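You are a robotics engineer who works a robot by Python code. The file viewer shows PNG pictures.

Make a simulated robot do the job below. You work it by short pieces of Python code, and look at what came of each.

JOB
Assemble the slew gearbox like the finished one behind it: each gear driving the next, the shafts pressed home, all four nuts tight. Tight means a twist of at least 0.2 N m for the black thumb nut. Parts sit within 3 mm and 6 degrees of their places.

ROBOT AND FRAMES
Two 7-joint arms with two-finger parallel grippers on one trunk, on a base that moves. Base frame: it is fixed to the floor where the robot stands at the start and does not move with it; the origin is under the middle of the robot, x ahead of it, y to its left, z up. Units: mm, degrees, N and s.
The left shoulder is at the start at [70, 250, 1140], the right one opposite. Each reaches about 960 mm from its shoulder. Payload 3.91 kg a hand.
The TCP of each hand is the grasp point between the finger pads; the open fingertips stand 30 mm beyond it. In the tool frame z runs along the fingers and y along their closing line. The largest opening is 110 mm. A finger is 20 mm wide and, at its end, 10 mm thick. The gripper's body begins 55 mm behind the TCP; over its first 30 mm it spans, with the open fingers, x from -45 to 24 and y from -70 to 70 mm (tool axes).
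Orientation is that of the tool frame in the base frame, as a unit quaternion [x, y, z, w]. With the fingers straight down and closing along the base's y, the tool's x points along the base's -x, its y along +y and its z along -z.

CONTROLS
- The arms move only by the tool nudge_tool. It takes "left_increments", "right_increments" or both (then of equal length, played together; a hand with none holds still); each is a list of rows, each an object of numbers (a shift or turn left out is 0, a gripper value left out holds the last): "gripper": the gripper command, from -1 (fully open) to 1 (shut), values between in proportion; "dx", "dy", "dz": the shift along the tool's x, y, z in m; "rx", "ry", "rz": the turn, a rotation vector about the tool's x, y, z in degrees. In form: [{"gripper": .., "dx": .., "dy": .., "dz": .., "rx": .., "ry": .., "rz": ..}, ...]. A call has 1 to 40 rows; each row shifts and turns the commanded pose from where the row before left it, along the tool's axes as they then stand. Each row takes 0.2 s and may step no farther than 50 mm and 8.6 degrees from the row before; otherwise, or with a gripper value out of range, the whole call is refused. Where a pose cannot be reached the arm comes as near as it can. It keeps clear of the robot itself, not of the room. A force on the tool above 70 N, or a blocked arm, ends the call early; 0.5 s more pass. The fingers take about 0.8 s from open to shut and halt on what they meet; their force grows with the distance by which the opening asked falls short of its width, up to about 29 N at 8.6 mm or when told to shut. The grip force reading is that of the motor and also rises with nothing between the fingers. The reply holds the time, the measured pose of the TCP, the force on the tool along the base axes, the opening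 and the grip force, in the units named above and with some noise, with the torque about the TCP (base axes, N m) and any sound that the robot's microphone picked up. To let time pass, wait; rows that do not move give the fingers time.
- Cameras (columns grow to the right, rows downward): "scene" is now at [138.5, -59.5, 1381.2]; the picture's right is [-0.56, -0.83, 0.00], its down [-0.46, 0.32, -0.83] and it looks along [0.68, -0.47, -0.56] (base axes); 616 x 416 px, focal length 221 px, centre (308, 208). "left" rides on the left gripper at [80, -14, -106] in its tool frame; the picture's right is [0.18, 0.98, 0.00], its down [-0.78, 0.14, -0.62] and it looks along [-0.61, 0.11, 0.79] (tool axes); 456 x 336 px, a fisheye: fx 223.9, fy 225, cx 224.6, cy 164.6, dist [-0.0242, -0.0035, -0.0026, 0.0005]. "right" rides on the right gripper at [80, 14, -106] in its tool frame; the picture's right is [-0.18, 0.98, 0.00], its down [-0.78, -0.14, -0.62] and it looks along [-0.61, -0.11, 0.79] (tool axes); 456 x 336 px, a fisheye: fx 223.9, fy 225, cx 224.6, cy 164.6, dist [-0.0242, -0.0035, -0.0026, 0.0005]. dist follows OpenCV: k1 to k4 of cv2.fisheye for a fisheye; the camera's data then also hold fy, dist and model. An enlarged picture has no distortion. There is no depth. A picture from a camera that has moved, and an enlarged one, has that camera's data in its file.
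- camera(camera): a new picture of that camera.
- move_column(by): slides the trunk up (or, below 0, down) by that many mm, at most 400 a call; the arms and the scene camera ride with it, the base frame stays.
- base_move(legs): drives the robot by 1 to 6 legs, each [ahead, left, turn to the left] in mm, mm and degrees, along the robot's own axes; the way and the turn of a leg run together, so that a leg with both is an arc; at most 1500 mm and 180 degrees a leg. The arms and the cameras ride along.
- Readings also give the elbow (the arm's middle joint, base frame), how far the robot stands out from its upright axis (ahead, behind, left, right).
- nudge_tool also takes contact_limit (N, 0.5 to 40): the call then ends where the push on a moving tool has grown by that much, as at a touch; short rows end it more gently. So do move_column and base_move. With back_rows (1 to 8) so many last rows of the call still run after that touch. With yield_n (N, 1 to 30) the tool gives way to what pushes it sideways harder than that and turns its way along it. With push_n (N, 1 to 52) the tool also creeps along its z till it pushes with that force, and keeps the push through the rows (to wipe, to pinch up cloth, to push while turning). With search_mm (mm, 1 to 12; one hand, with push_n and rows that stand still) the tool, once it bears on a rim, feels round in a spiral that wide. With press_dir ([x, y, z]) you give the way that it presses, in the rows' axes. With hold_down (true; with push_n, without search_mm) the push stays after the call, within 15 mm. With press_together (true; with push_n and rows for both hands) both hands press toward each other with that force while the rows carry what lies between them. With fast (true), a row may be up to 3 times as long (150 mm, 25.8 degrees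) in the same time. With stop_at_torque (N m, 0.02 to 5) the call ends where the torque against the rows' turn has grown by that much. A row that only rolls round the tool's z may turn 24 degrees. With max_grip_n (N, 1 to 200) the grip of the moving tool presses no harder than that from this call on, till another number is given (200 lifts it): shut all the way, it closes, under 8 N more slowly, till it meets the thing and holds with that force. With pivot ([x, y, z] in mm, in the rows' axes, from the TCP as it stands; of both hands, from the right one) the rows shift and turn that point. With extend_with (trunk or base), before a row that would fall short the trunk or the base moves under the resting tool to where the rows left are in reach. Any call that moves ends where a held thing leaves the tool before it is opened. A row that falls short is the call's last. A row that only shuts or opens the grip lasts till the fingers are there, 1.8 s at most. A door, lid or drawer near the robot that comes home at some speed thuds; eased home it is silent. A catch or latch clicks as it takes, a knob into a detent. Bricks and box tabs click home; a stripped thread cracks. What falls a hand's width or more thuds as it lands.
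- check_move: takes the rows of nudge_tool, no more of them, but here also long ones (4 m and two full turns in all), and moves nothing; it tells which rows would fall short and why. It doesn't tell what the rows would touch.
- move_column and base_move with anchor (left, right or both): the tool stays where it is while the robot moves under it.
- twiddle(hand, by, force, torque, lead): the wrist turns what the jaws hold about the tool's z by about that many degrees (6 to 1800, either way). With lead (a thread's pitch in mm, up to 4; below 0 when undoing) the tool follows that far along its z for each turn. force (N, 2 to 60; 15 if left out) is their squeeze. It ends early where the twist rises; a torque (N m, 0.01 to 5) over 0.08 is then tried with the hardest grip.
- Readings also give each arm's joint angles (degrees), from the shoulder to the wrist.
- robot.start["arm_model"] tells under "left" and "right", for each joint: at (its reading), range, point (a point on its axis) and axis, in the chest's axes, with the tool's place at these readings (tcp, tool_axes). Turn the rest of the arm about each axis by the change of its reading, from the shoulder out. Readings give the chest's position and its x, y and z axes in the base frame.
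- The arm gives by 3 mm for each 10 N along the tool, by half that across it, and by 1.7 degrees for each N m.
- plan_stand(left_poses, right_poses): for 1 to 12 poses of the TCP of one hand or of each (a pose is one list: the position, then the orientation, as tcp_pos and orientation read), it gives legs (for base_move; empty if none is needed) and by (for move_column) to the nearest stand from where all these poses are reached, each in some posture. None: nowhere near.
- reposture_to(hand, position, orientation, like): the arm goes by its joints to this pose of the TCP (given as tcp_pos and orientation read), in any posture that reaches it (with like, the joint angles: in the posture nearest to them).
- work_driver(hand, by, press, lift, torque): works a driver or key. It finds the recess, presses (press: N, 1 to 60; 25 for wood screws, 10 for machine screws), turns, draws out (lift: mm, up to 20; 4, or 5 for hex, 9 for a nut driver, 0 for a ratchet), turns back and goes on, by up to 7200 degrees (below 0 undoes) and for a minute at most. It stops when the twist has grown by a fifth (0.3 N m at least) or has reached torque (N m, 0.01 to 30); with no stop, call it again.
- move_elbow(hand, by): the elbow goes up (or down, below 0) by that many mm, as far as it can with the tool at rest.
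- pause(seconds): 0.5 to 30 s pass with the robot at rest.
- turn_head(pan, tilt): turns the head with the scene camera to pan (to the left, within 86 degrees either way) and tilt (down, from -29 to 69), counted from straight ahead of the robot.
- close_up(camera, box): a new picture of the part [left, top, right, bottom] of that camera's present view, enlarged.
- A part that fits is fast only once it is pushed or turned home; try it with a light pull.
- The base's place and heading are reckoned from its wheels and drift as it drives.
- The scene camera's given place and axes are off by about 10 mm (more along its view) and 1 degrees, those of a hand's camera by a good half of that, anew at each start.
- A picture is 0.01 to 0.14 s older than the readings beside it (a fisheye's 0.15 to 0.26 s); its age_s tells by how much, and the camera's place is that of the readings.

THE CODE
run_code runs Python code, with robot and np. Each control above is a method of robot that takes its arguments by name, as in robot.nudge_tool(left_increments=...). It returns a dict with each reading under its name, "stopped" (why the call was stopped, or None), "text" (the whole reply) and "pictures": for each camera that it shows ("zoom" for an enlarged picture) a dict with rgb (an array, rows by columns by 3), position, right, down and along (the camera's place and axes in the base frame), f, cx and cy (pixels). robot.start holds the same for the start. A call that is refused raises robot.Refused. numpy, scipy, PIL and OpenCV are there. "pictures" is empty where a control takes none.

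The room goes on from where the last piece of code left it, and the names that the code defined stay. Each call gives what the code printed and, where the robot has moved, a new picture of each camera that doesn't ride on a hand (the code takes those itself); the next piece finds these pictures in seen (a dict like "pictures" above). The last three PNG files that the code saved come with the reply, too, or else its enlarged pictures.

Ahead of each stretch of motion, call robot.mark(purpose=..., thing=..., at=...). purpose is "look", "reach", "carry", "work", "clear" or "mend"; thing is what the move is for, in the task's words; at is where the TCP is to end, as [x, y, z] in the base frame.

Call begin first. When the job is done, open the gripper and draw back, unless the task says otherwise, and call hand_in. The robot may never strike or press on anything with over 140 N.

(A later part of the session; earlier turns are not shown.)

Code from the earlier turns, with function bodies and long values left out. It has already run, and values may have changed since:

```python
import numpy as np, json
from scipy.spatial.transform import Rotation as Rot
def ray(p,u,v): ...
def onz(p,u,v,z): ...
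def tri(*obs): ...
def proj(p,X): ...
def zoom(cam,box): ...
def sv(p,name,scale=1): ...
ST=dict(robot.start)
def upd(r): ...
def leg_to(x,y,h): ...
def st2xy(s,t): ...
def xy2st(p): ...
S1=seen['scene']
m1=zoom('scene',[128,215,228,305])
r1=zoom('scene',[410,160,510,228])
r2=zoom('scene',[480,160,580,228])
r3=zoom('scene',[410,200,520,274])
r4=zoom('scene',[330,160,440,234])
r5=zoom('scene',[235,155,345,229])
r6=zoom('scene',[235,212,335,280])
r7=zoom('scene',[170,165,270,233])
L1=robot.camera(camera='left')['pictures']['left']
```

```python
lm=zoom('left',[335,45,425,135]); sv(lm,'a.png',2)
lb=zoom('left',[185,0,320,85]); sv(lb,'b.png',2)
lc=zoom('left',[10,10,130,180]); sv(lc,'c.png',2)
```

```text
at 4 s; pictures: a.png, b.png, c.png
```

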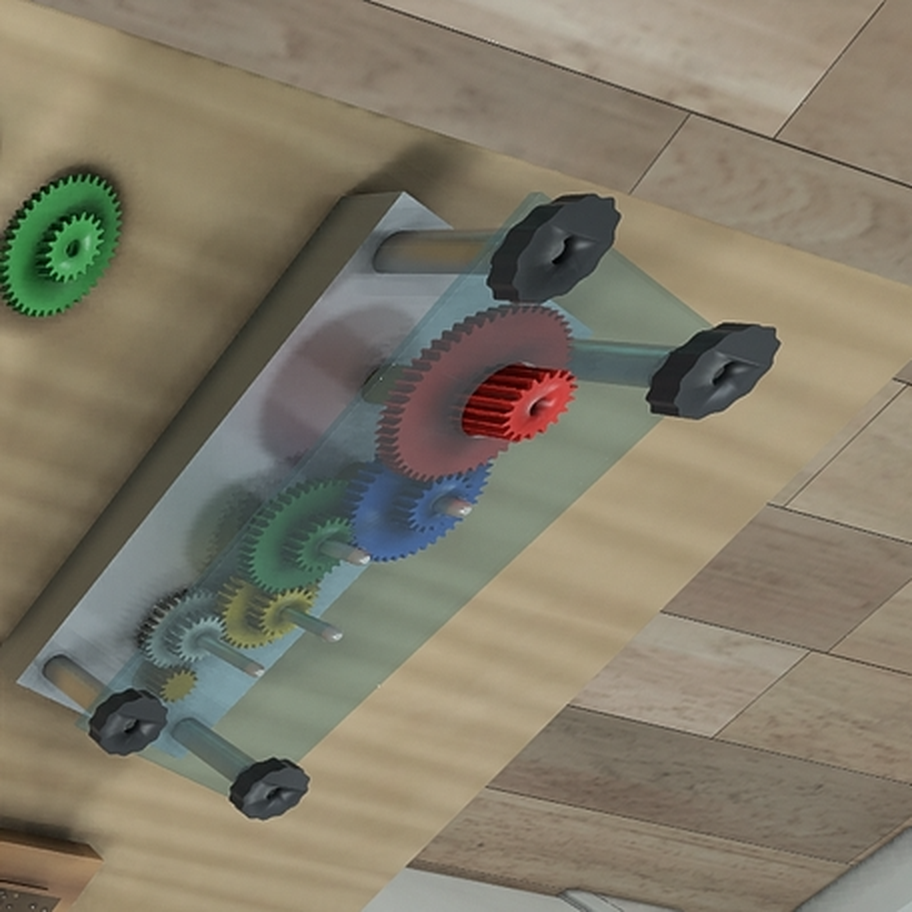

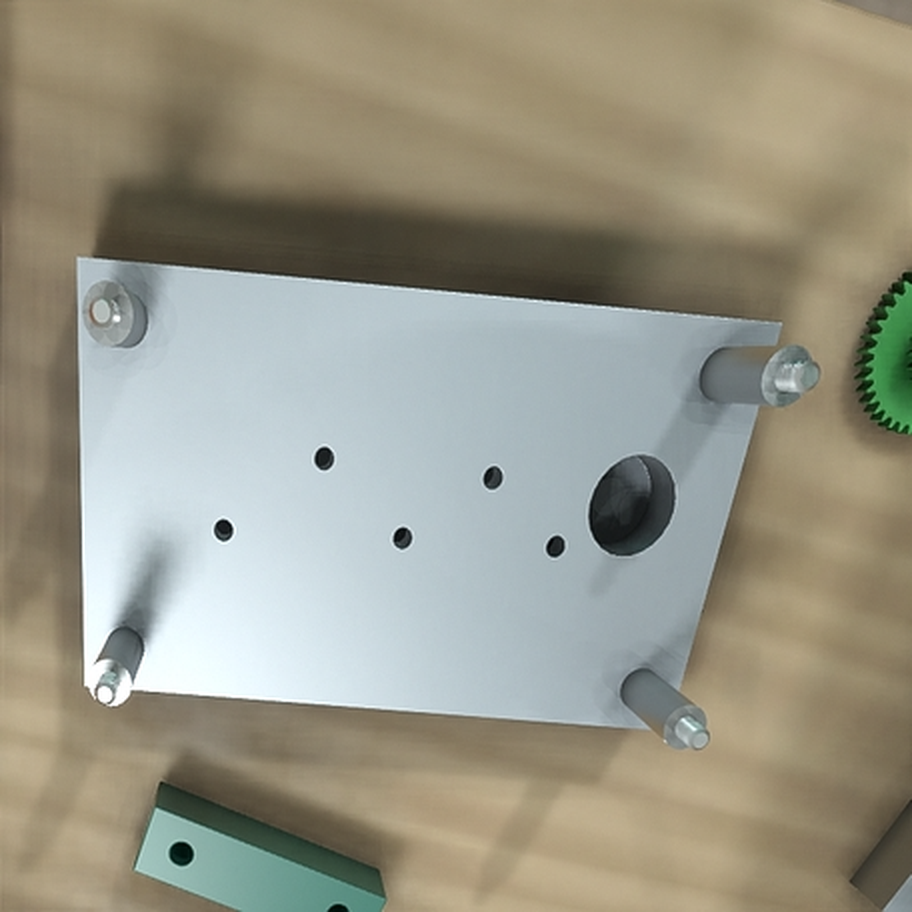

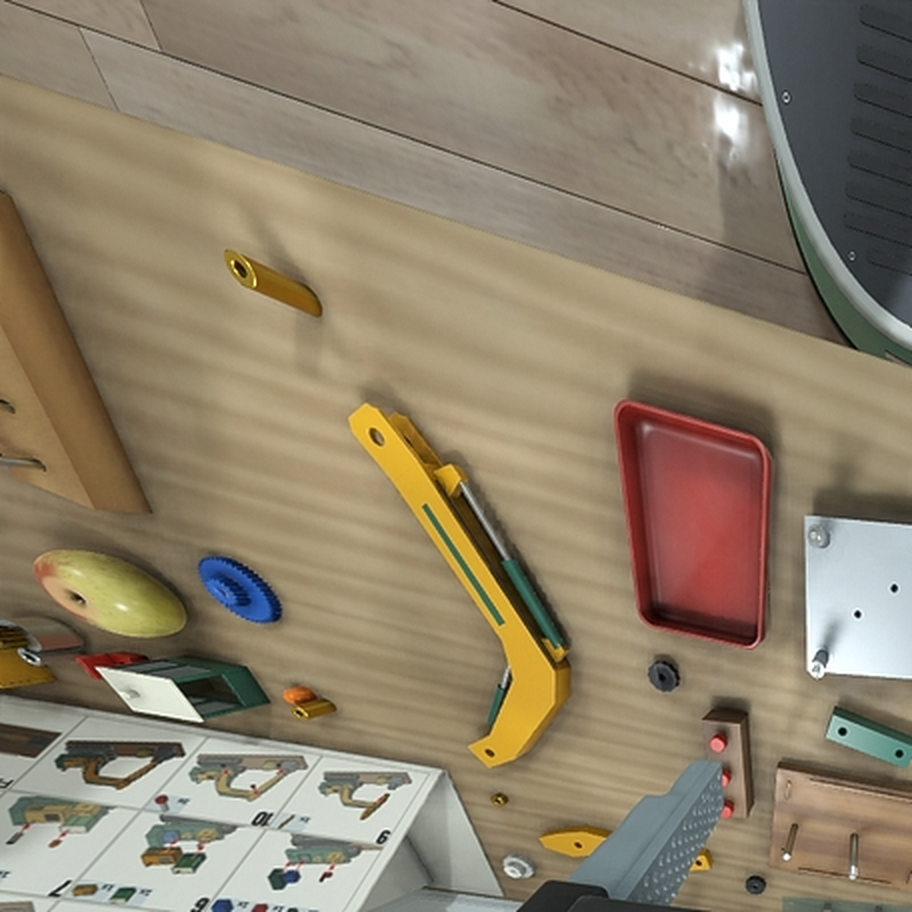

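```python
def T2(pa,sa,a,pb,sb,b):
    return tri((pa,(a[0]+.5)/sa-.5,(a[1]+.5)/sa-.5),(pb,(b[0]+.5)/sb-.5,(b[1]+.5)/sb-.5))
for k,a,b in [('nutNL',(236,487),(724,374)),('nutNR',(497,492),(562,249)),('nutFL',(497,87),(274,794)),('nutFR',(707,89),(130,724)),
  ('redtop',(431,403),(538,406)),('sh blue',(432,346),(465,509)),('sh green',(520,283),(364,559)),('sh yel',(505,227),(336,636)),('sh white',(577,179),(259,672)),
  ('p blue',(444,362),(444,505)),('p green',(543,317),(326,546)),('p yel',(537,276),(288,611)),('p white',(612,243),(204,640)),('motor',(618,205),(180,684)),
  ('cNR',(595,633),(403,192)),('cFR',(803,177),(16,684)),('cNRbot',(627,672),(343,196)),('green',(922,510),(72,248))]:
    print(k,*T2(m1,1.7,a,lm,2,b))
print()
for k,a,b in [('h1',(302,415),(555,546)),('h2',(388,439),(492,477)),('h3',(460,373),(402,538)),('h4',(560,400),(324,458)),('h5',(638,325),(224,529)),('hm',(236,465),(632,505)),
  ('cFR',(834,449),(78,257)),('cFL',(146,625),(781,323)),('cBR',(733,184),(84,687)),('sFR',(775,285),(101,311)),('sFL',(145,438),(808,374)),('sBL',(119,207),(699,740)),('sBR',(695,78),(106,693))]:
    print(k,*T2(r6,1.7,a,lb,2,b))
```

```text
nutNL [869.5 -43.5 894.4] [1.3, 1.3]
nutNR [ 832.2 -115.4  895.5] [0.9, 0.9]
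nutFL [1012.5 -120.7  896.9] [0.5, 0.5]
nutFR [ 974.6 -191.9  898.5] [0.6, 0.6]
redtop [873.5 -98.3 896.8] [0.6, 0.6]
sh blue [906.2 -94.8 887.1] [0.7, 0.7]
sh green [ 920.5 -122.2  887.8] [0.5, 0.5]
sh yel [ 949.2 -118.3  887.4] [0.4, 0.4]
sh white [ 961.  -142.5  888.3] [0.4, 0.4]
p blue [906.6 -94.6 878. ] [1.0, 1.0]
p green [ 920.6 -122.3  868.7] [0.8, 0.8]
p yel [ 948.  -118.8  860.8] [0.6, 0.6]
p white [ 961.  -141.9  852.2] [0.6, 0.6]
motor [ 980.1 -144.9  851.8] [0.9, 0.9]
cNR [ 815.8 -120.   832.3] [1.2, 1.2]
cFR [ 981.4 -207.9  834.8] [1.0, 1.0]
cNRbot [ 815.5 -120.4  805.4] [1.3, 1.3]
green [ 822.  -221.7  820.8] [0.6, 0.6]

h1 [ 858.3 -332.7  837.1] [1.1, 1.1]
h2 [ 839.9 -351.8  837.3] [1.2, 1.2]
h3 [ 852.2 -377.5  838.2] [1.4, 1.4]
h4 [ 831.1 -399.4  838.1] [1.8, 1.8]
h5 [ 845.1 -429.1  839.7] [2.1, 2.1]
hm [ 850.2 -311.4  836.6] [1.1, 1.1]
cFR [ 783.1 -460.9  837.4] [2.7, 2.7]
cFL [ 812.7 -276.4  834.9] [1.0, 1.0]
cBR [ 882.7 -476.8  840.1] [2.4, 2.4]
sFR [ 796.7 -450.   899.1] [1.9, 1.9]
sFL [ 822.1 -290.4  896. ] [0.3, 0.3]
sBL [ 899.6 -303.2  897.1] [0.3, 0.3]
sBR [ 872.4 -461.3  902.5] [1.9, 1.9]
at 4 s; pictures: none, as the robot has not moved
```

```python
ZT=807
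def P(p,s,uv,z): return onz(p,(uv[0]+.5)/s-.5,(uv[1]+.5)/s-.5,z)
def height(p,s,bot,top,z0):
    B=P(p,s,bot,z0); o,d=ray(p,(top[0]+.5)/s-.5,(top[1]+.5)/s-.5)
    t=((B-o)[:2]@d[:2])/(d[:2]@d[:2]); return B,(o+t*d)[2]-z0
print('long',height(r3,1.7,(114,542),(149,478),ZT))
print('mid',height(r4,1.7,(825,331),(842,283),ZT))
print('small',height(r4,1.7,(446,256),(449,242),ZT))
a=zoom('scene',[470,195,590,276]); sv(a,'a.png',1.7)
b=zoom('scene',[100,170,220,251]); sv(b,'b.png',1.7)
c=zoom('scene',[280,215,430,316]); sv(c,'c.png',1.7)
```

```text
long (array([ 656.4, -764.5,  807. ]), np.float64(32.78422081612905))
mid (array([ 887.8, -978.3,  807. ]), np.float64(25.103388991642305))
small (array([ 999.8, -867.2,  807. ]), np.float64(7.59246939749346))
at 4 s; pictures: a.png, b.png, c.png
```

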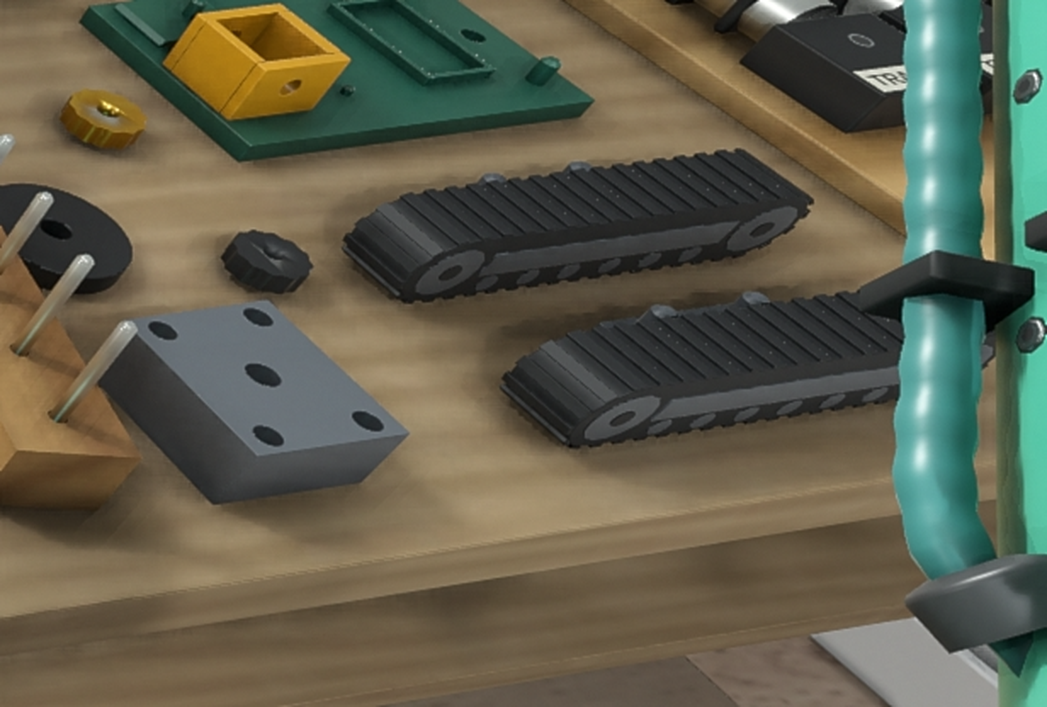

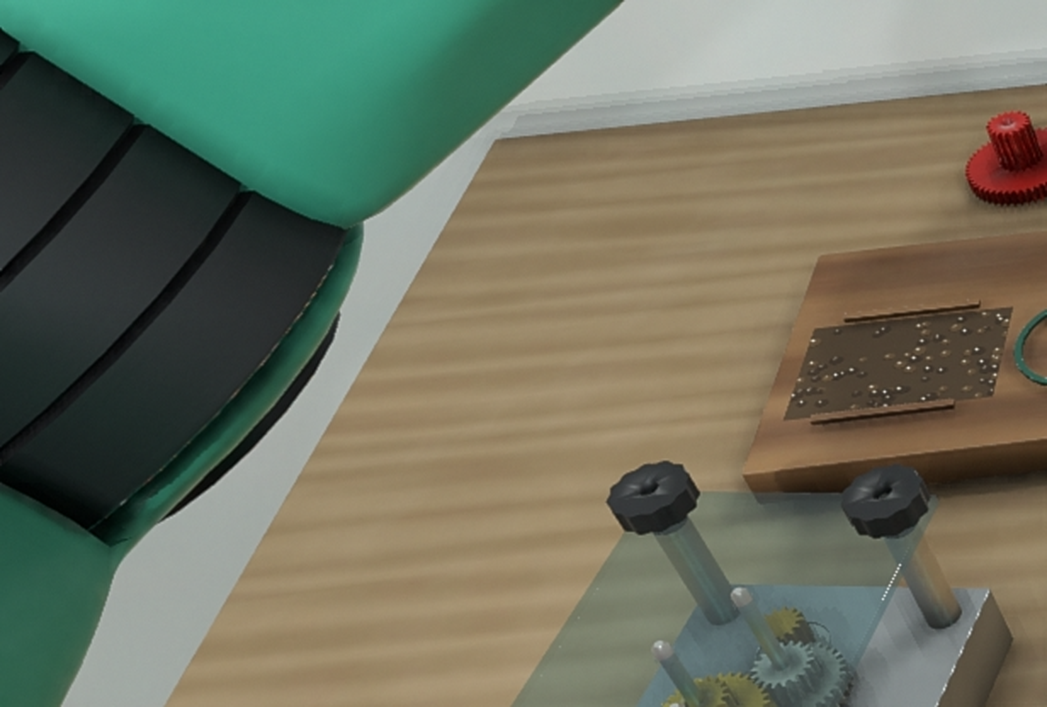

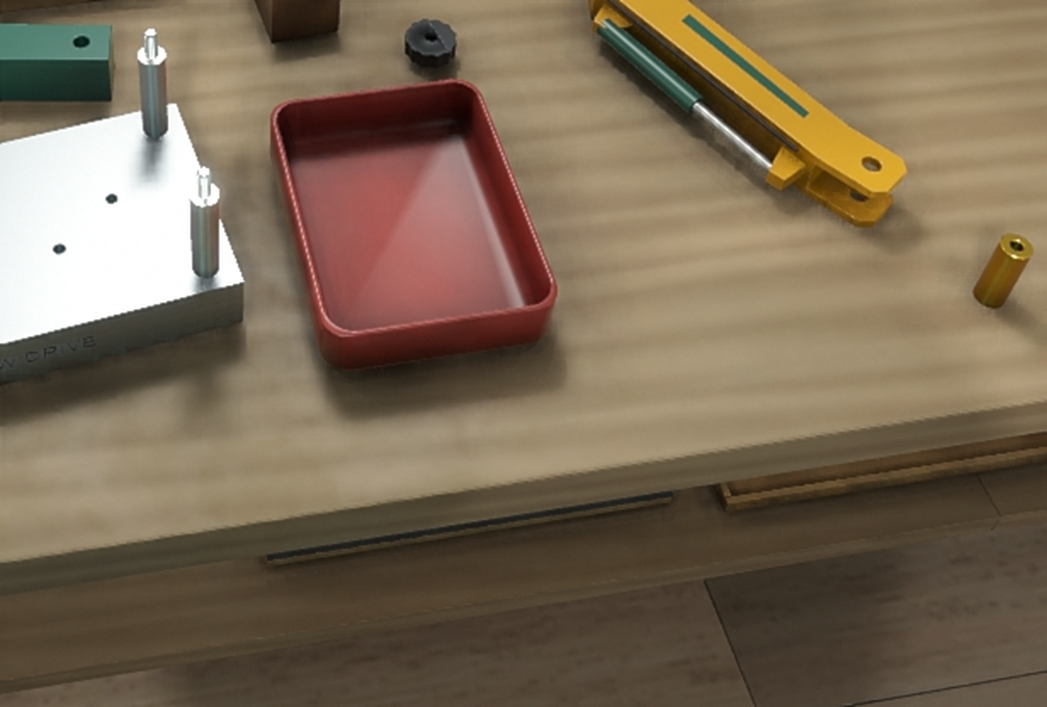

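```python
print('shelf edge',[xy2st(P(c,1.7,uv,335)) for uv in [(0,680),(700,562),(1040,512)]])
print('table edge',[xy2st(P(c,1.7,uv,807)) for uv in [(0,564),(700,457),(1040,401)]], xy2st(P(b,1.7,(496,140),807)))
parts={'motor':P(r1,1.7,(630,266),807+42),'yellow':P(r2,1.7,(432,229),807+16),'nutR':P(r3,1.7,(866,231),807+10),'blue':P(r3,1.7,(232,68),823),
'sh1':P(r3,1.7,(481,143),807+28),'sh5':P(r3,1.7,(634,408),807+28),'long':P(r3,1.7,(149,478),840),'mid':P(r4,1.7,(842,283),832),'small':P(r4,1.7,(449,242),815),'white':P(r4,1.7,(388,99),823),
'nutM':P(r4,1.7,(110,573),817),'nutB1':P(r5,1.7,(636,176),817),'nutB2':P(r5,1.7,(668,261),817),'cover':P(r5,1.7,(360,228),835),'red':P(r7,1.7,(477,198),835),'green':np.array([822,-221.7,822]),'base':np.array([847,-376,836])}
for k,v in parts.items(): print(k,v,xy2st(v))
print('manual corners',[xy2st(P(r4,1.7,uv,807)) for uv in [(577,277),(414,46)]], xy2st(P(r1,1.7,(776,176),807)))
print('manual top',height(S1,1,(389.5,190),(391,106),807))
rr=robot.camera(camera='right')['pictures']['right']; sv(rr,'a.png',2)
```

```text
shelf edge [array([459.9, 160.8]), array([944.5, 159.9]), array([1197.7,  154.3])]
table edge [array([488.6,  -0.3]), array([766. ,  -2.7]), array([913.3,  -2.3])] [  8.7 570.6]
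motor [  806.1 -1158.7   849. ] [1260.5  302. ]
yellow [  748.6 -1418.7   823. ] [1526.4  317.8]
nutR [  635.  -1103.8   817. ] [1254.6  122.3]
blue [ 792.8 -962.   823. ] [1075.   235.3]
sh1 [ 716.7 -995.5  835. ] [1128.   171.2]
sh5 [ 612.  -930.6  835. ] [1094.3   52.7]
long [ 656.8 -764.1  840. ] [921.9  50.2]
mid [ 888.8 -977.9  832. ] [1063.9  332. ]
small [ 999.6 -866.6  815. ] [926.5 408.1]
white [1095.6 -904.9  823. ] [937.1 510.9]
nutM [ 887.4 -621.7  817. ] [721.7 233. ]
nutB1 [1215.6 -617.5  817. ] [627.7 547.6]
nutB2 [1147.  -602.2  817. ] [631.8 477.5]
cover [1205.4 -479.7  835. ] [498. 500.]
red [1270.9 -256.9  835. ] [265.7 502. ]
green [ 822.  -221.7  822. ] [354.8  60.5]
base [ 847 -376  836] [496.4 126.8]
manual corners [array([977.5, 384.3]), array([980.8, 578.8])] [1427.9  396.9]
manual top (array([ 958.9, -900.1,  807. ]), np.float64(323.69137680018207))
at 4 s; pictures: a.png
```

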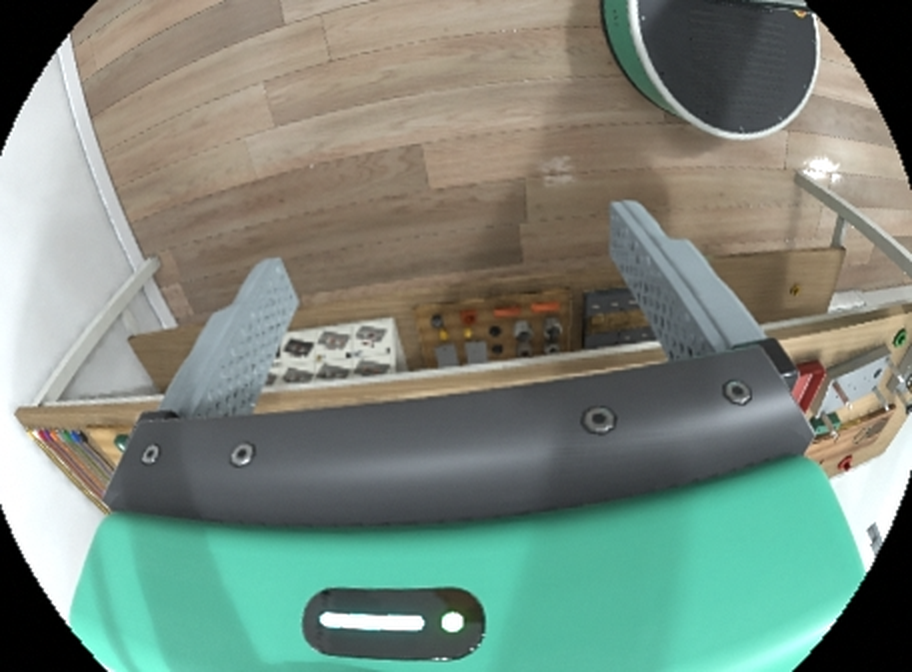

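```python
tg=st2xy(790,-290); lg=leg_to(tg[0],tg[1],-16); print(tg,lg)
robot.mark(purpose='reach',thing='motor of the gearbox',at=[806,-1159,1000])
r=upd(robot.base_move(legs=[lg])); print(r['text'])
```

```text
[ 365.6 -544.5] [147.692272518847, -292.6076145300129, -0.3000000000000007]
t: 6.4
left_tcp_pos: [955.9, -751.9, 1109.1]
left_orientation: [0.136, 0.991, 0.002, -0.001]
left_force: [-0.2, 0.8, 0.0]
left_torque: [0.05, 0.0, 0.04]
left_finger_gap: 109.9
left_gripper_force: 0.0
left_joint angles: [89.6, 5.4, -63.6, 75.9, 82.6, -115.4, 68.7]
left_elbow: [901.0, -417.1, 1145.7]
right_tcp_pos: [266.1, -1230.9, 1103.6]
right_orientation: [0.138, 0.99, 0.002, 0.0]
right_force: [0.5, -0.4, -0.4]
right_torque: [-0.01, 0.02, -0.01]
right_finger_gap: 110.1
right_gripper_force: 0.1
right_joint angles: [118.2, 28.2, 68.5, 113.0, 64.6, 86.8, 34.8]
right_elbow: [604.4, -1091.1, 1309.9]
trunk travel left (down, up): [-575.0, 365.0]
robot x, y, heading: [375.7, -550.2, -16.0]
stands out: [667.0, 290.0, 348.0, 754.0]
chest position: [378.3, -552.8, 1139.7]
chest axes: [[0.9624, -0.2715, -0.0038], [0.2715, 0.9624, 0.0026], [0.003, -0.0035, 1.0]]
head pan, tilt: [-10.1, 41.9]
at 6 s; pictures: scene
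```

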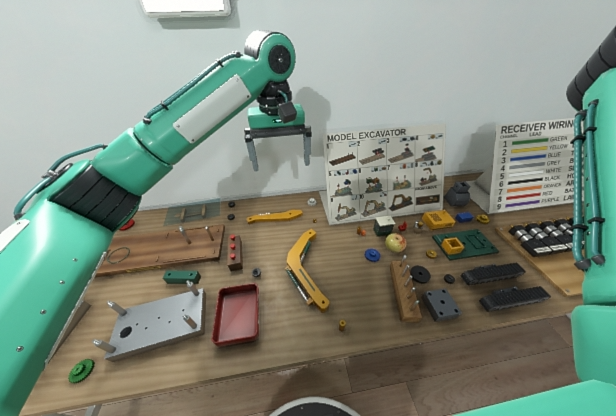

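```python
S2=seen['scene']
q1=zoom('scene',[350,195,450,263]); sv(q1,'a.png',1.7)
q2=zoom('scene',[415,180,515,248]); sv(q2,'b.png',1.7)
L2=robot.camera(camera='left')['pictures']['left']; sv(L2,'c.png',2)
```

```text
at 6 s; pictures: a.png, b.png, c.png
```

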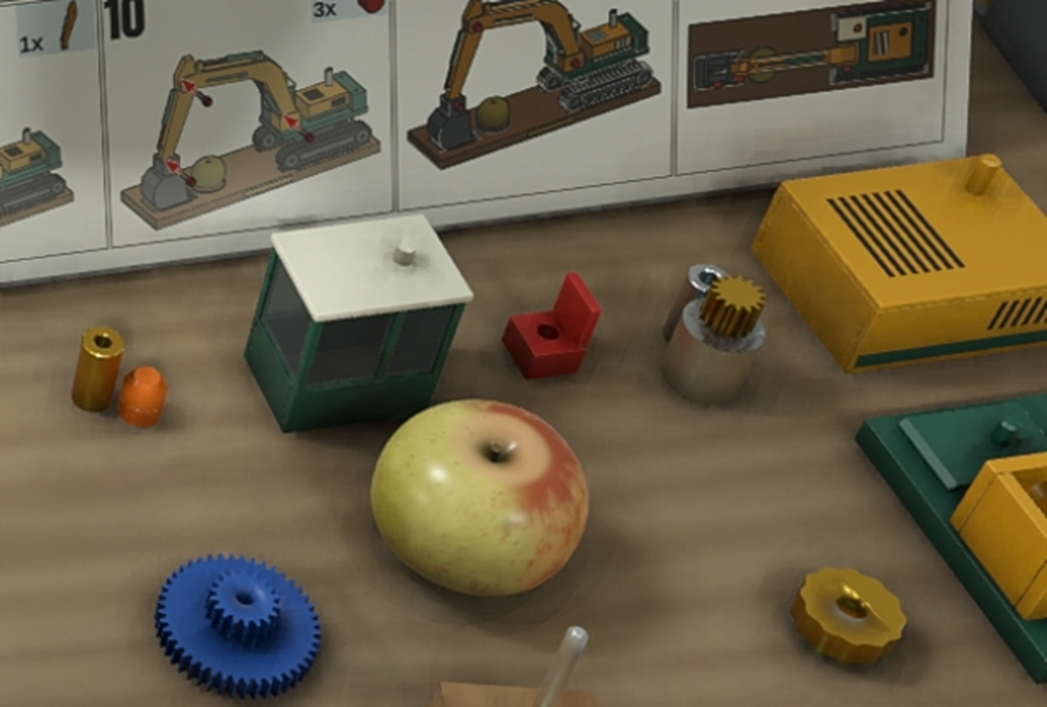

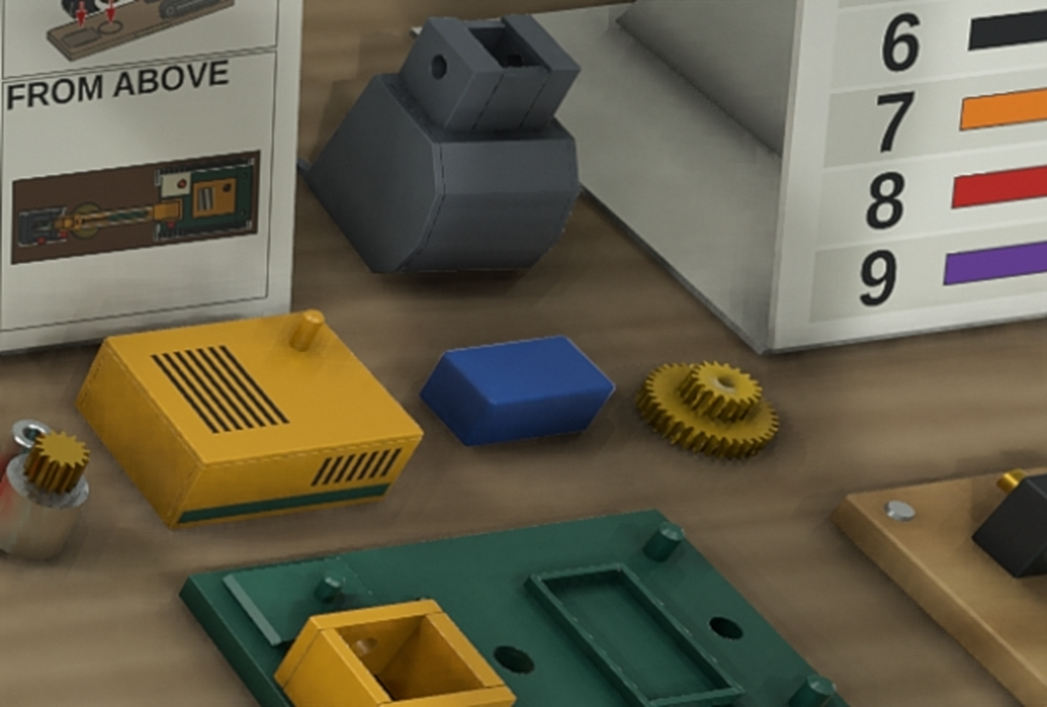

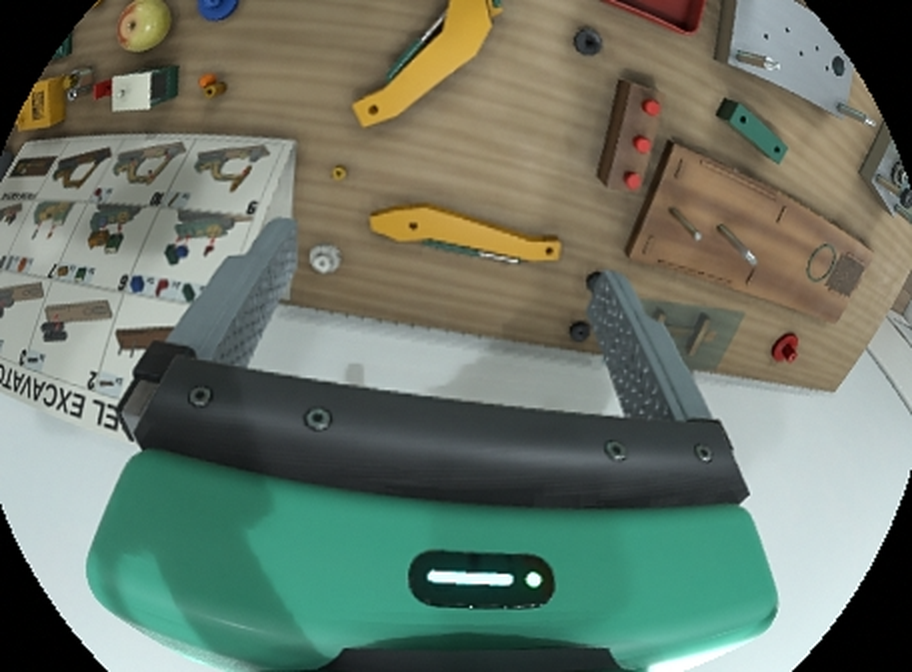

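```python
u1=zoom('left',[5,5,125,85]); sv(u1,'a.png',2)
u2=zoom('left',[130,60,230,160]); sv(u2,'b.png',2)
u3=zoom('left',[280,110,430,200]); sv(u3,'c.png',2)
```

```text
at 6 s; pictures: a.png, b.png, c.png
```

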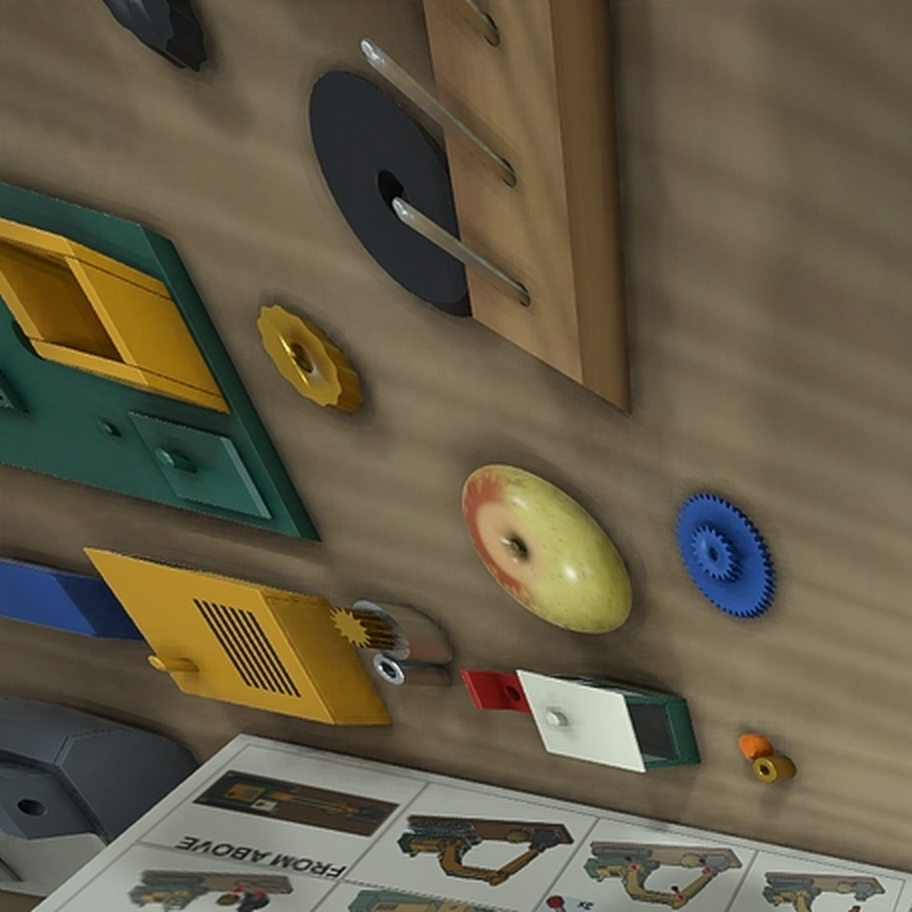

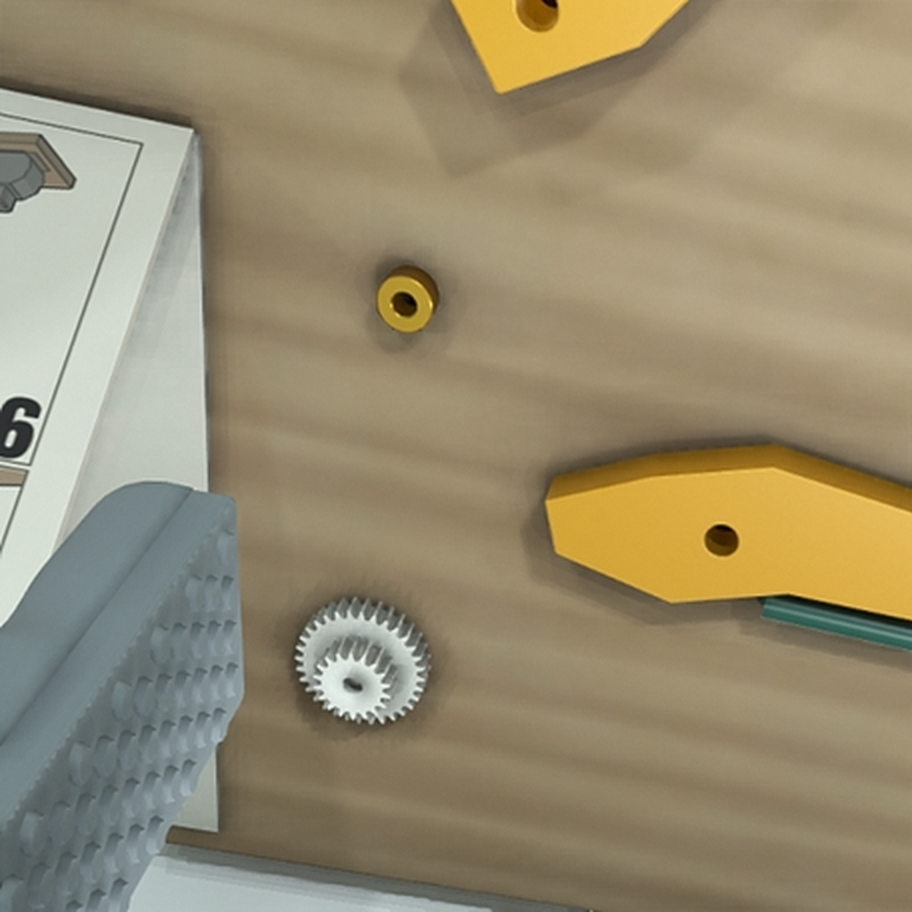

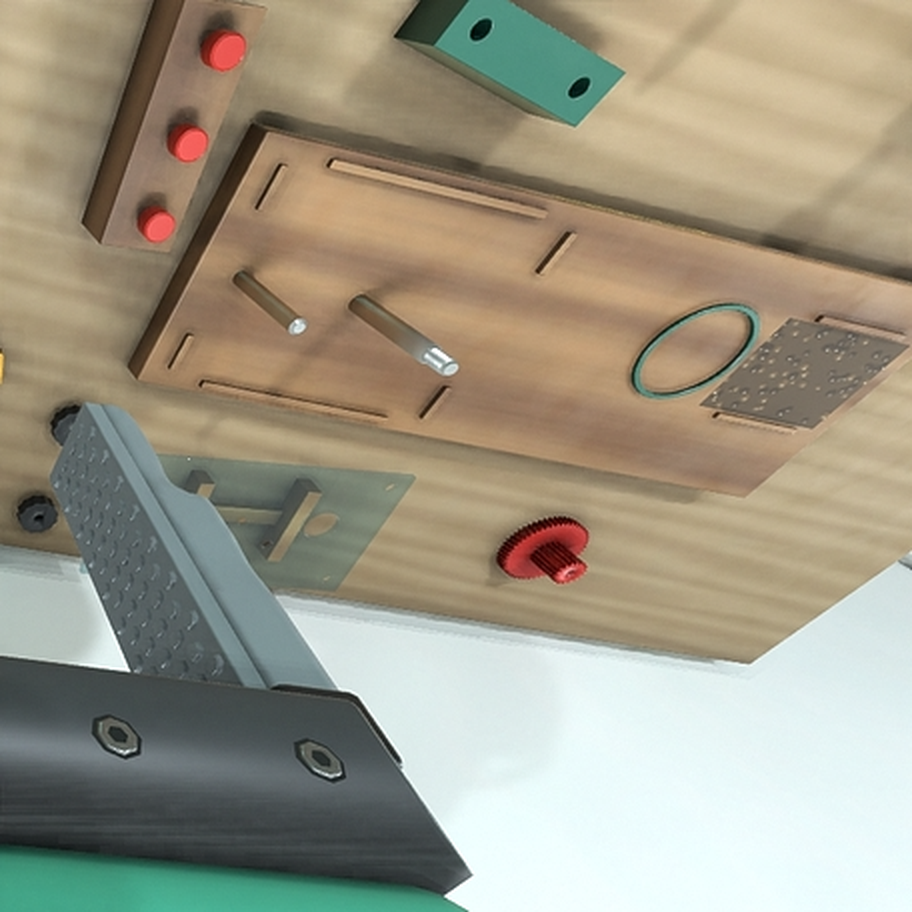

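```python
for k,a,b in [('motor',(738,293),(349,628)),('tube',(708,275),(387,669)),('mid',(102,341),(766,770)),('blue',(246,598),(711,552)),('sh1',(577,632),(399,205)),('cab',(405,250),(553,717))]:
    print(k,*T2(q1,1.7,a,u1,2,b))
from scipy.interpolate import splprep, splev
def Ryaw(psi,tilt=0,roll=0):
    # camera looks toward heading psi; tilt>0 leans the fingers forward (hand body back toward the camera side)
    return Rot.from_euler('z',psi,degrees=True)*Rot.from_matrix(np.diag([-1.,1,-1]))*Rot.from_euler('y',-tilt,degrees=True)*Rot.from_euler('x',roll,degrees=True)
def pose(h): return np.array(ST[h+'_tcp_pos'],float), Rot.from_quat(ST[h+'_orientation'])
def yawof(R): x=-R.as_matrix()[:,0]; return np.degrees(np.arctan2(x[1],x[0]))
def gcmd(gap): return float(np.clip(1-2*gap/110.,-1,1))
def rows_from(p0,R0,poses,grips=None):
    rows=[]
    for i,(p,R) in enumerate(poses):
        d=R0.inv().apply(p-p0)/1000; rv=np.degrees((R0.inv()*R).as_rotvec())
        row=dict(dx=float(d[0]),dy=float(d[1]),dz=float(d[2]),rx=float(rv[0]),ry=float(rv[1]),rz=float(rv[2]))
        if grips is not None and grips[i] is not None: row['gripper']=float(grips[i])
        rows.append(row); p0,R0=p,R
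    return rows
def plan(p0,R0,pts,R1=None,step=42,rstep=7.5,blend=60,rwin=(0,1),n=None):
    R1=R0 if R1 is None else R1
    W=[np.array(p0,float)]+[np.array(q,float) for q in pts]
    dense=[W[0]]
    for i in range(1,len(W)-1):
        a,b,c=W[i-1],W[i],W[i+1]
        la,lc=np.linalg.norm(b-a),np.linalg.norm(c-b)
        ra=min(blend,la*(0.5 if i>1 else 0.6)); rc=min(blend,lc*(0.5 if i<len(W)-2 else 0.6))
        s=b+(a-b)/la*ra; e=b+(c-b)/lc*rc
        for t in np.linspace(0,1,12): dense.append((1-t)**2*s+2*t*(1-t)*b+t*t*e)
    dense.append(W[-1]); D=np.array(dense)
    L=np.r_[0,np.cumsum(np.linalg.norm(np.diff(D,axis=0),axis=1)+1e-9)]
    rv=(R0.inv()*R1).as_rotvec(); ang=np.degrees(np.linalg.norm(rv))
    def build(n):
        w=np.minimum(np.minimum(np.arange(1,n+1),np.arange(n,0,-1))/3.,1); u=np.cumsum(w)/w.sum()
        out=[]
        for x in u:
            p=np.array([np.interp(x*L[-1],L,D[:,k]) for k in range(3)])
            f=np.clip((x-rwin[0])/(rwin[1]-rwin[0]),0,1)
            out.append((p,R0*Rot.from_rotvec(rv*f)))
        return out
    if n is not None: return build(n)
    for n in range(1,41):
        out=build(n); pp=[(W[0],R0)]+out
        if all(np.linalg.norm(pp[i+1][0]-pp[i][0])<=step and np.degrees((pp[i][1].inv()*pp[i+1][1]).magnitude())<=rstep for i in range(n)): return out
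    raise Exception('too long')
CMD={}
def start_pose(h):
    return pose(h)
def mkrows(h,pts,R1=None,gap=None,gwin=(0,0.6),**kw):
    p0,R0=start_pose(h); ps=plan(p0,R0,pts,R1,**kw); grips=None
    if gap is not None:
        g0=ST[h+'_finger_gap']; n=len(ps)
        grips=[None if (i+1)/n<=gwin[0] else gcmd(g0+(gap-g0)*np.clip(((i+1)/n-gwin[0])/(gwin[1]-gwin[0]),0,1)) for i in range(n)]
    return rows_from(p0,R0,ps,grips)
def show(h,r=None):
    p,R=pose(h); z=R.as_matrix()[:,2]
    with np.printoptions(precision=2):
        print(h,'t',ST['t'],'pos',p,'yaw %.2f'%yawof(R),'lean',np.degrees(z[:2]),'F',ST[h+'_force'],'T',ST[h+'_torque'],'gap',ST[h+'_finger_gap'],'gf',ST[h+'_gripper_force'],'stopped:',ST['stopped'])
def nudge(h,rows,**kw):
    r=upd(robot.nudge_tool(**{h+'_increments':rows},**kw)); show(h); return r
def chk(h,rows): 
    r=robot.check_move(**{h+'_increments':rows}); print(r['text']); return r
print(ST['right_tcp_pos'],ST['right_orientation'])
rows=mkrows('right',[[700,-1150,1080],[812,-1160,985]],Ryaw(-16),gap=34)
print(len(rows)); chk('right',rows)
```

```text
motor [  802.  -1148.8   844.2] [6.6, 6.6]
tube [  817.2 -1155.5   834.7] [7.2, 7.2]
mid [ 880.9 -967.2  834.8] [4.9, 4.9]
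blue [ 788.8 -954.1  822.7] [4.4, 4.4]
sh1 [ 713.5 -984.4  881. ] [4.9, 4.9]
cab [  847.9 -1049.7   867.1] [5.3, 5.3]
[266.1, -1230.9, 1103.6] [0.138, 0.99, 0.002, 0.0]
16
every row is in reach
at 6 s; pictures: scene
```

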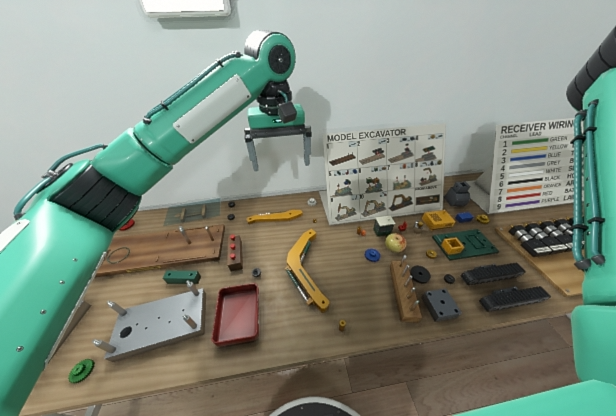

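```python
def W(s,t,z): return np.r_[st2xy(s,t),z]
rowsL=mkrows('left',[W(500,250,1110),W(200,130,1030)],Ryaw(-100,tilt=25),gap=40)
print(len(rowsL)); r=chk('left',rowsL); print({k:v for k,v in r.items() if k not in('pictures',)})
AM=robot.start['arm_model']
def fk(h,q,st=None):
    st=st or ST; m=AM[h]; Rm=np.eye(3); t=np.zeros(3); pts=[]
    for i in range(7):
        a=np.array(m['axis'][i],float); a/=np.linalg.norm(a); p=np.array(m['point'][i],float)
        pts.append(Rm@p+t)
        Ri=Rot.from_rotvec(a*np.radians(q[i]-m['at'][i])).as_matrix()
        t=Rm@(p-Ri@p)+t; Rm=Rm@Ri
    tcp=Rm@np.array(m['tcp'])+t; A=Rm@np.array(m['tool_axes']).T
    Cx=np.array(st['chest axes']).T; cp=np.array(st['chest position'])
    return Cx@tcp+cp, Rot.from_matrix(Cx@A), [Cx@p+cp for p in pts]
for h in ('left','right'):
    p,R,pts=fk(h,ST[h+'_joint angles']); print(p,ST[h+'_tcp_pos'],pts[3],ST[h+'_elbow'])
from scipy.optimize import least_squares
def ik(h,p,R,q0=None,w=0.02,st=None):
    q0=np.array(ST[h+'_joint angles'] if q0 is None else q0,float); rg=np.array(AM[h]['range'],float)
    q0=np.clip(q0,rg[:,0]+.5,rg[:,1]-.5)
    def f(q):
        pp,RR,_=fk(h,q,st); return np.r_[pp-p,200*(RR.inv()*R).as_rotvec(),w*(q-q0)]
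    s=least_squares(f,q0,bounds=(rg[:,0],rg[:,1])); return s.x,np.linalg.norm(s.fun[:6])
def simpath(h,poses):
    q=None
    for p,R in poses: q,e=ik(h,p,R,q)
    pts=fk(h,q)[2]; print(h,'q',q,'err %.1f'%e,'elbow',xy2st(pts[3]),'%.0f'%pts[3][2],'wrist',xy2st(pts[5]),'%.0f'%pts[5][2]); return q
simpath('left',plan(*pose('left'),[W(500,250,1110),W(200,130,1030)],Ryaw(-100,tilt=25)))
simpath('right',plan(*pose('right'),[[700,-1150,1080],[812,-1160,985]],Ryaw(-16)))
```

```text
18
every row is in reach
{'stopped': None, 'text': 'every row is in reach', 'every row is in reach': ''}
[ 952.6 -749.4 1112.3] [955.9, -751.9, 1109.1] [ 900.5 -417.6 1146.2] [901.0, -417.1, 1145.7]
[  263.4 -1226.2  1106. ] [266.1, -1230.9, 1103.6] [  606.8 -1088.5  1308.5] [604.4, -1091.1, 1309.9]
left q [ 54.9  99.8 -51.6  97.  121.  -90.5 -84.2] err 0.0 elbow [ 145.8 -247.4] 1181 wrist [120.2 121.7] 1202
right q [ 91.9 -21.1  87.3  92.5  88.1  93.3 108.7] err 0.0 elbow [916.6 171. ] 1153 wrist [1260.3  307.9] 1175
at 6 s; pictures: scene
```

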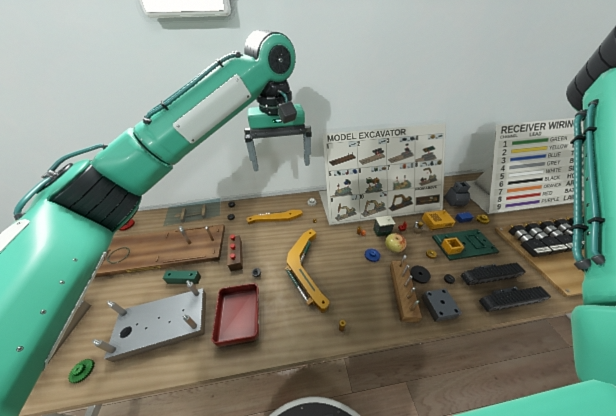

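```python
p0,R0=pose('right')
ps=[(np.array([700,-1150,1080.]),Ryaw(-16)),(np.array([805,-1155,985.]),Ryaw(-16)),(np.array([805,-1155,865.]),Ryaw(-16)),(np.array([805,-1155,985.]),Ryaw(-16)),(np.array([850,-311,985.]),Ryaw(10)),(np.array([850,-311,870.]),Ryaw(10))]
chk('right',rows_from(p0,R0,ps))
for q0 in ([80,50,-70,90,-80,100,0],[80,50,-70,90,90,-100,0]):
  for nm,p,R in [('pre',W(1260,100,1060),Ryaw(-16)),('motor hi',np.array([805,-1155,985.]),Ryaw(-16)),('motor',np.array([805,-1155,865.]),Ryaw(-16)),('shaft5',W(1094,53,895),Ryaw(-16)),('long',W(922,50,850),Ryaw(-16)),('base',np.array([850,-311,870.]),Ryaw(-16)),('base hi',np.array([850,-311,985.]),Ryaw(-16)),('yellow',W(1526,318,845),Ryaw(-16))]:
    q,e=ik('right',p,R,q0); pts=fk('right',q)[2]; print(nm,q,'%.1f'%e,xy2st(pts[3]),'%.0f'%pts[3][2])
```

```text
right hand would fall short: row 5, 6 (row 5: the arm would meet the robot's body; short by 758.0 mm and 23.0 degrees; no clear posture reaches the last pose from here; it does with the base 0.0 mm ahead and 100.0 to the left and the trunk moved by 150.0; it does with the tool turned by [30.0, 5.0, 0.0] degrees about the base axes; with extend_with the robot looks for a place from which the rows are in reach)
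pre [  85.5   92.4  -66.4  124.6  -78.8  105.5 -145.9] 0.0 [1443.2 -205.6] 1147
motor hi [  81.3   67.1  -73.3   94.3  -92.8   98.9 -153.3] 0.0 [1403.4  -36. ] 1119
motor [  73.1   66.8  -80.2   93.2  -96.9   84.7 -153.7] 0.0 [1402.3  -39.1] 1092
shaft5 [  71.    77.1  -82.1  144.  -100.5   87.3 -112.9] 3.5 [1428.  -104.4] 1107
long [  74.    41.2  -95.1  140.  -109.7   89.3  -80.3] 0.0 [1290.4   93. ] 1051
base [  75.7  -23.   -90.    73.7 -104.7   82.6  -83.2] 46.7 [866.9 139.8] 1051
base hi [ 95.7 -23.  -90.   74.9 -84.9  80.1 -81.9] 47.2 [867.  149.2] 1175
yellow [  94.5   69.6 -115.1   65.   -90.    67.6 -172. ] 58.6 [1410.9  -51.3] 1143
pre [  84.7   92.4  -65.6  124.7  101.3 -105.4   34.1] 0.0 [1443.2 -205.8] 1148
motor hi [  78.6   66.8  -69.7   94.3   86.2 -100.    26.7] 0.0 [1402.5  -35.2] 1112
motor [ 68.5  66.4 -74.   93.2  81.3 -86.7  26.1] 0.0 [1401.2  -40.8] 1079
shaft5 [ 66.7  76.9 -77.5 144.   79.3 -88.3  66.9] 3.5 [1427.7 -105.8] 1100
long [  54.    39.9  -74.8  140.    65.2 -104.4   93.5] 0.0 [1283.5   53. ] 956
base [ 75.7 -23.  -90.   73.7  75.3 -82.6  96.8] 46.6 [866.9 139.8] 1051
base hi [ 95.7 -23.  -90.   74.9  95.1 -80.   98.1] 47.2 [867.  149.2] 1175
yellow [ 70.3  63.9 -73.2  46.5  84.5 -83.3 -18.1] 0.0 [1393.2  -24.6] 1080
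at 6 s; pictures: scene
```

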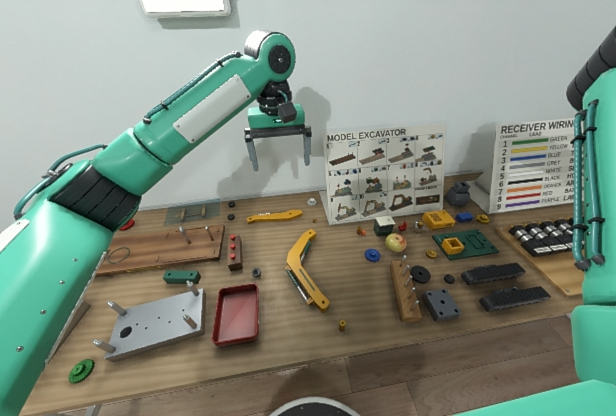

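```python
def stand(s,t,h,lift=0):
    xy=st2xy(s,t); Rz=Rot.from_euler('z',h,degrees=True)
    return {'chest position':np.r_[xy,0]+Rz.apply([4,-2,1140+lift]),'chest axes':Rz.as_matrix().T}
def best(h,p,R,st,q0):
    rg=np.array(AM[h]['range'],float)
    def f(q):
        pp,RR,pts=fk(h,q,st); m=np.minimum(q-rg[:,0],rg[:,1]-q)
        return np.r_[pp-p,200*(RR.inv()*R).as_rotvec(),0.05*np.maximum(0,25-m),0.002*(q-q0),0.02*max(0,1000-pts[3][2])]
    s=least_squares(f,np.array(q0,float),bounds=(rg[:,0],rg[:,1]),max_nfev=40); q=s.x
    m=np.minimum(q-rg[:,0],rg[:,1]-q)
    return q,np.linalg.norm(s.fun[:6]),m.min(),int(m.argmin())
TR={'motor':W(1255,300,862),'sh5':W(1090,53,895),'long':W(920,50,850),'mid':W(1060,330,850),'hm':W(435,112,868),'hmhi':W(435,112,1000),'h5':W(550,140,900),'yel':W(1522,318,845)}
import time; t0=time.time()
for sd in [(790,-290,5,0),(790,-290,15,0),(700,-290,-5,0),(700,-290,5,0),(640,-290,-16,0),(640,-290,-5,0),(700,-330,5,0),(700,-290,0,80)]:
    st=stand(*sd); out=[]
    for k,p in TR.items():
        q,e,m,j=best('right',p,Ryaw(-16),st,np.array([80,40,-80,90,85,-90,50.]))
        out.append('%s:%s'%(k,('X%.0f'%e if e>1 else '%.0f(j%d)'%(m,j+1))))
    print(sd,' '.join(out))
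print(time.time()-t0)
```

```text
(790, -290, 5, 0) motor:41(j6) sh5:X44 long:X39 mid:35(j4) hm:16(j2) hmhi:16(j2) h5:26(j6) yel:43(j6)
(790, -290, 15, 0) motor:33(j2) sh5:X53 long:X67 mid:30(j4) hm:28(j2) hmhi:25(j6) h5:25(j6) yel:38(j3)
(700, -290, -5, 0) motor:37(j6) sh5:1(j4) long:X23 mid:34(j6) hm:17(j2) hmhi:17(j2) h5:25(j6) yel:X3
(700, -290, 5, 0) motor:42(j6) sh5:X7 long:X49 mid:39(j4) hm:27(j6) hmhi:25(j6) h5:25(j6) yel:9(j4)
(640, -290, -16, 0) motor:32(j6) sh5:11(j4) long:2(j4) mid:31(j6) hm:13(j2) hmhi:13(j2) h5:25(j6) yel:X49
(640, -290, -5, 0) motor:38(j6) sh5:7(j4) long:X20 mid:35(j6) hm:25(j6) hmhi:25(j6) h5:25(j6) yel:X38
(700, -330, 5, 0) motor:40(j6) sh5:3(j4) long:X22 mid:38(j6) hm:27(j6) hmhi:25(j6) h5:25(j6) yel:X17
(700, -290, 0, 80) motor:51(j6) sh5:4(j4) long:X4 mid:46(j4) hm:22(j2) hmhi:22(j2) h5:25(j6) yel:X12
10.052353620529175
at 6 s; pictures: none, as the robot has not moved
```

```python
pe=W(1270,150,1060); Re=Ryaw(-30)
qe,e=ik('right',pe,Re,[85,80,-85,115,-90,95,-130]); print(qe,e,pe,Re.as_quat())
qs=np.array(ST['right_joint angles']); pa=pose('right')[0]
for f in np.linspace(0,1,11):
    p,R,pts=fk('right',qs+(qe-qs)*f); 
    print('%.1f'%f,'tcp',xy2st(p),'%.0f'%p[2],'dev %.0f'%np.linalg.norm(p-(pa+(pe-pa)*f)),'elbow',xy2st(pts[3]),'%.0f'%pts[3][2],'wrist',xy2st(pts[5]),'%.0f'%pts[5][2],R.as_matrix()[:,2])
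```

```text
[  94.2   86.2  -76.5  116.6  -81.7  105.6 -134.2] 0.0017623162529817765 [  657.3 -1126.8  1060. ] [0.3 1.  0.  0. ]
0.0 tcp [1474.2 -201.7] 1106 dev 6 elbow [1247.6   91. ] 1309 wrist [1474.4 -201.8] 1296 [ 0.  0. -1.]
0.1 tcp [1418.9 -296.5] 1177 dev 159 elbow [1279.3   76.9] 1291 wrist [1441.5 -249.1] 1360 [-0.2  0.2 -1. ]
0.2 tcp [1338.4 -345.8] 1258 dev 289 elbow [1308.1   60.1] 1273 wrist [1394.8 -267.6] 1422 [-0.3  0.4 -0.9]
0.3 tcp [1247.9 -341.7] 1336 dev 387 elbow [1334.    40.8] 1255 wrist [1342.3 -255.7] 1477 [-0.3  0.6 -0.7]
0.4 tcp [1164.4 -286.3] 1394 dev 447 elbow [1357.2   19.2] 1237 wrist [1291.7 -215.4] 1516 [-0.2  0.7 -0.6]
0.5 tcp [1103.4 -192. ] 1420 dev 465 elbow [1377.9   -4.7] 1219 wrist [1250.2 -152.5] 1534 [ 0.   0.8 -0.6]
0.6 tcp [1075.5  -78.8] 1407 dev 440 elbow [1396.  -31.] 1203 wrist [1222.8  -75.9] 1527 [ 0.2  0.7 -0.6]
0.7 tcp [1084.5   30.1] 1354 dev 376 elbow [1411.5  -59.8] 1187 wrist [1212.3    3.6] 1492 [ 0.3  0.6 -0.7]
0.8 tcp [1126.9  113.1] 1270 dev 276 elbow [1424.3  -91.4] 1172 wrist [1219.    74.4] 1432 [ 0.3  0.4 -0.9]
0.9 tcp [1193.1  155.2] 1167 dev 148 elbow [1434.1 -125.8] 1159 wrist [1240.   126.1] 1349 [ 0.2  0.2 -1. ]
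1.0 tcp [1270.7  150.1] 1060 dev 0 elbow [1440.6 -162.9] 1148 wrist [1270.8  150.2] 1250 [ 0. -0. -1.]
at 6 s; pictures: none, as the robot has not moved
```

```python
robot.mark(purpose='reach',thing='motor of the gearbox',at=[805,-1155,865])
try:
    r=upd(robot.reposture_to(hand='right',position=pe.tolist(),orientation=Re.as_quat().tolist(),like=qe.tolist())); print(r['text'])
except robot.Refused as ex: print('refused',ex)
```

```text
refused it found no way there; nothing moved
at 6 s; pictures: scene
```

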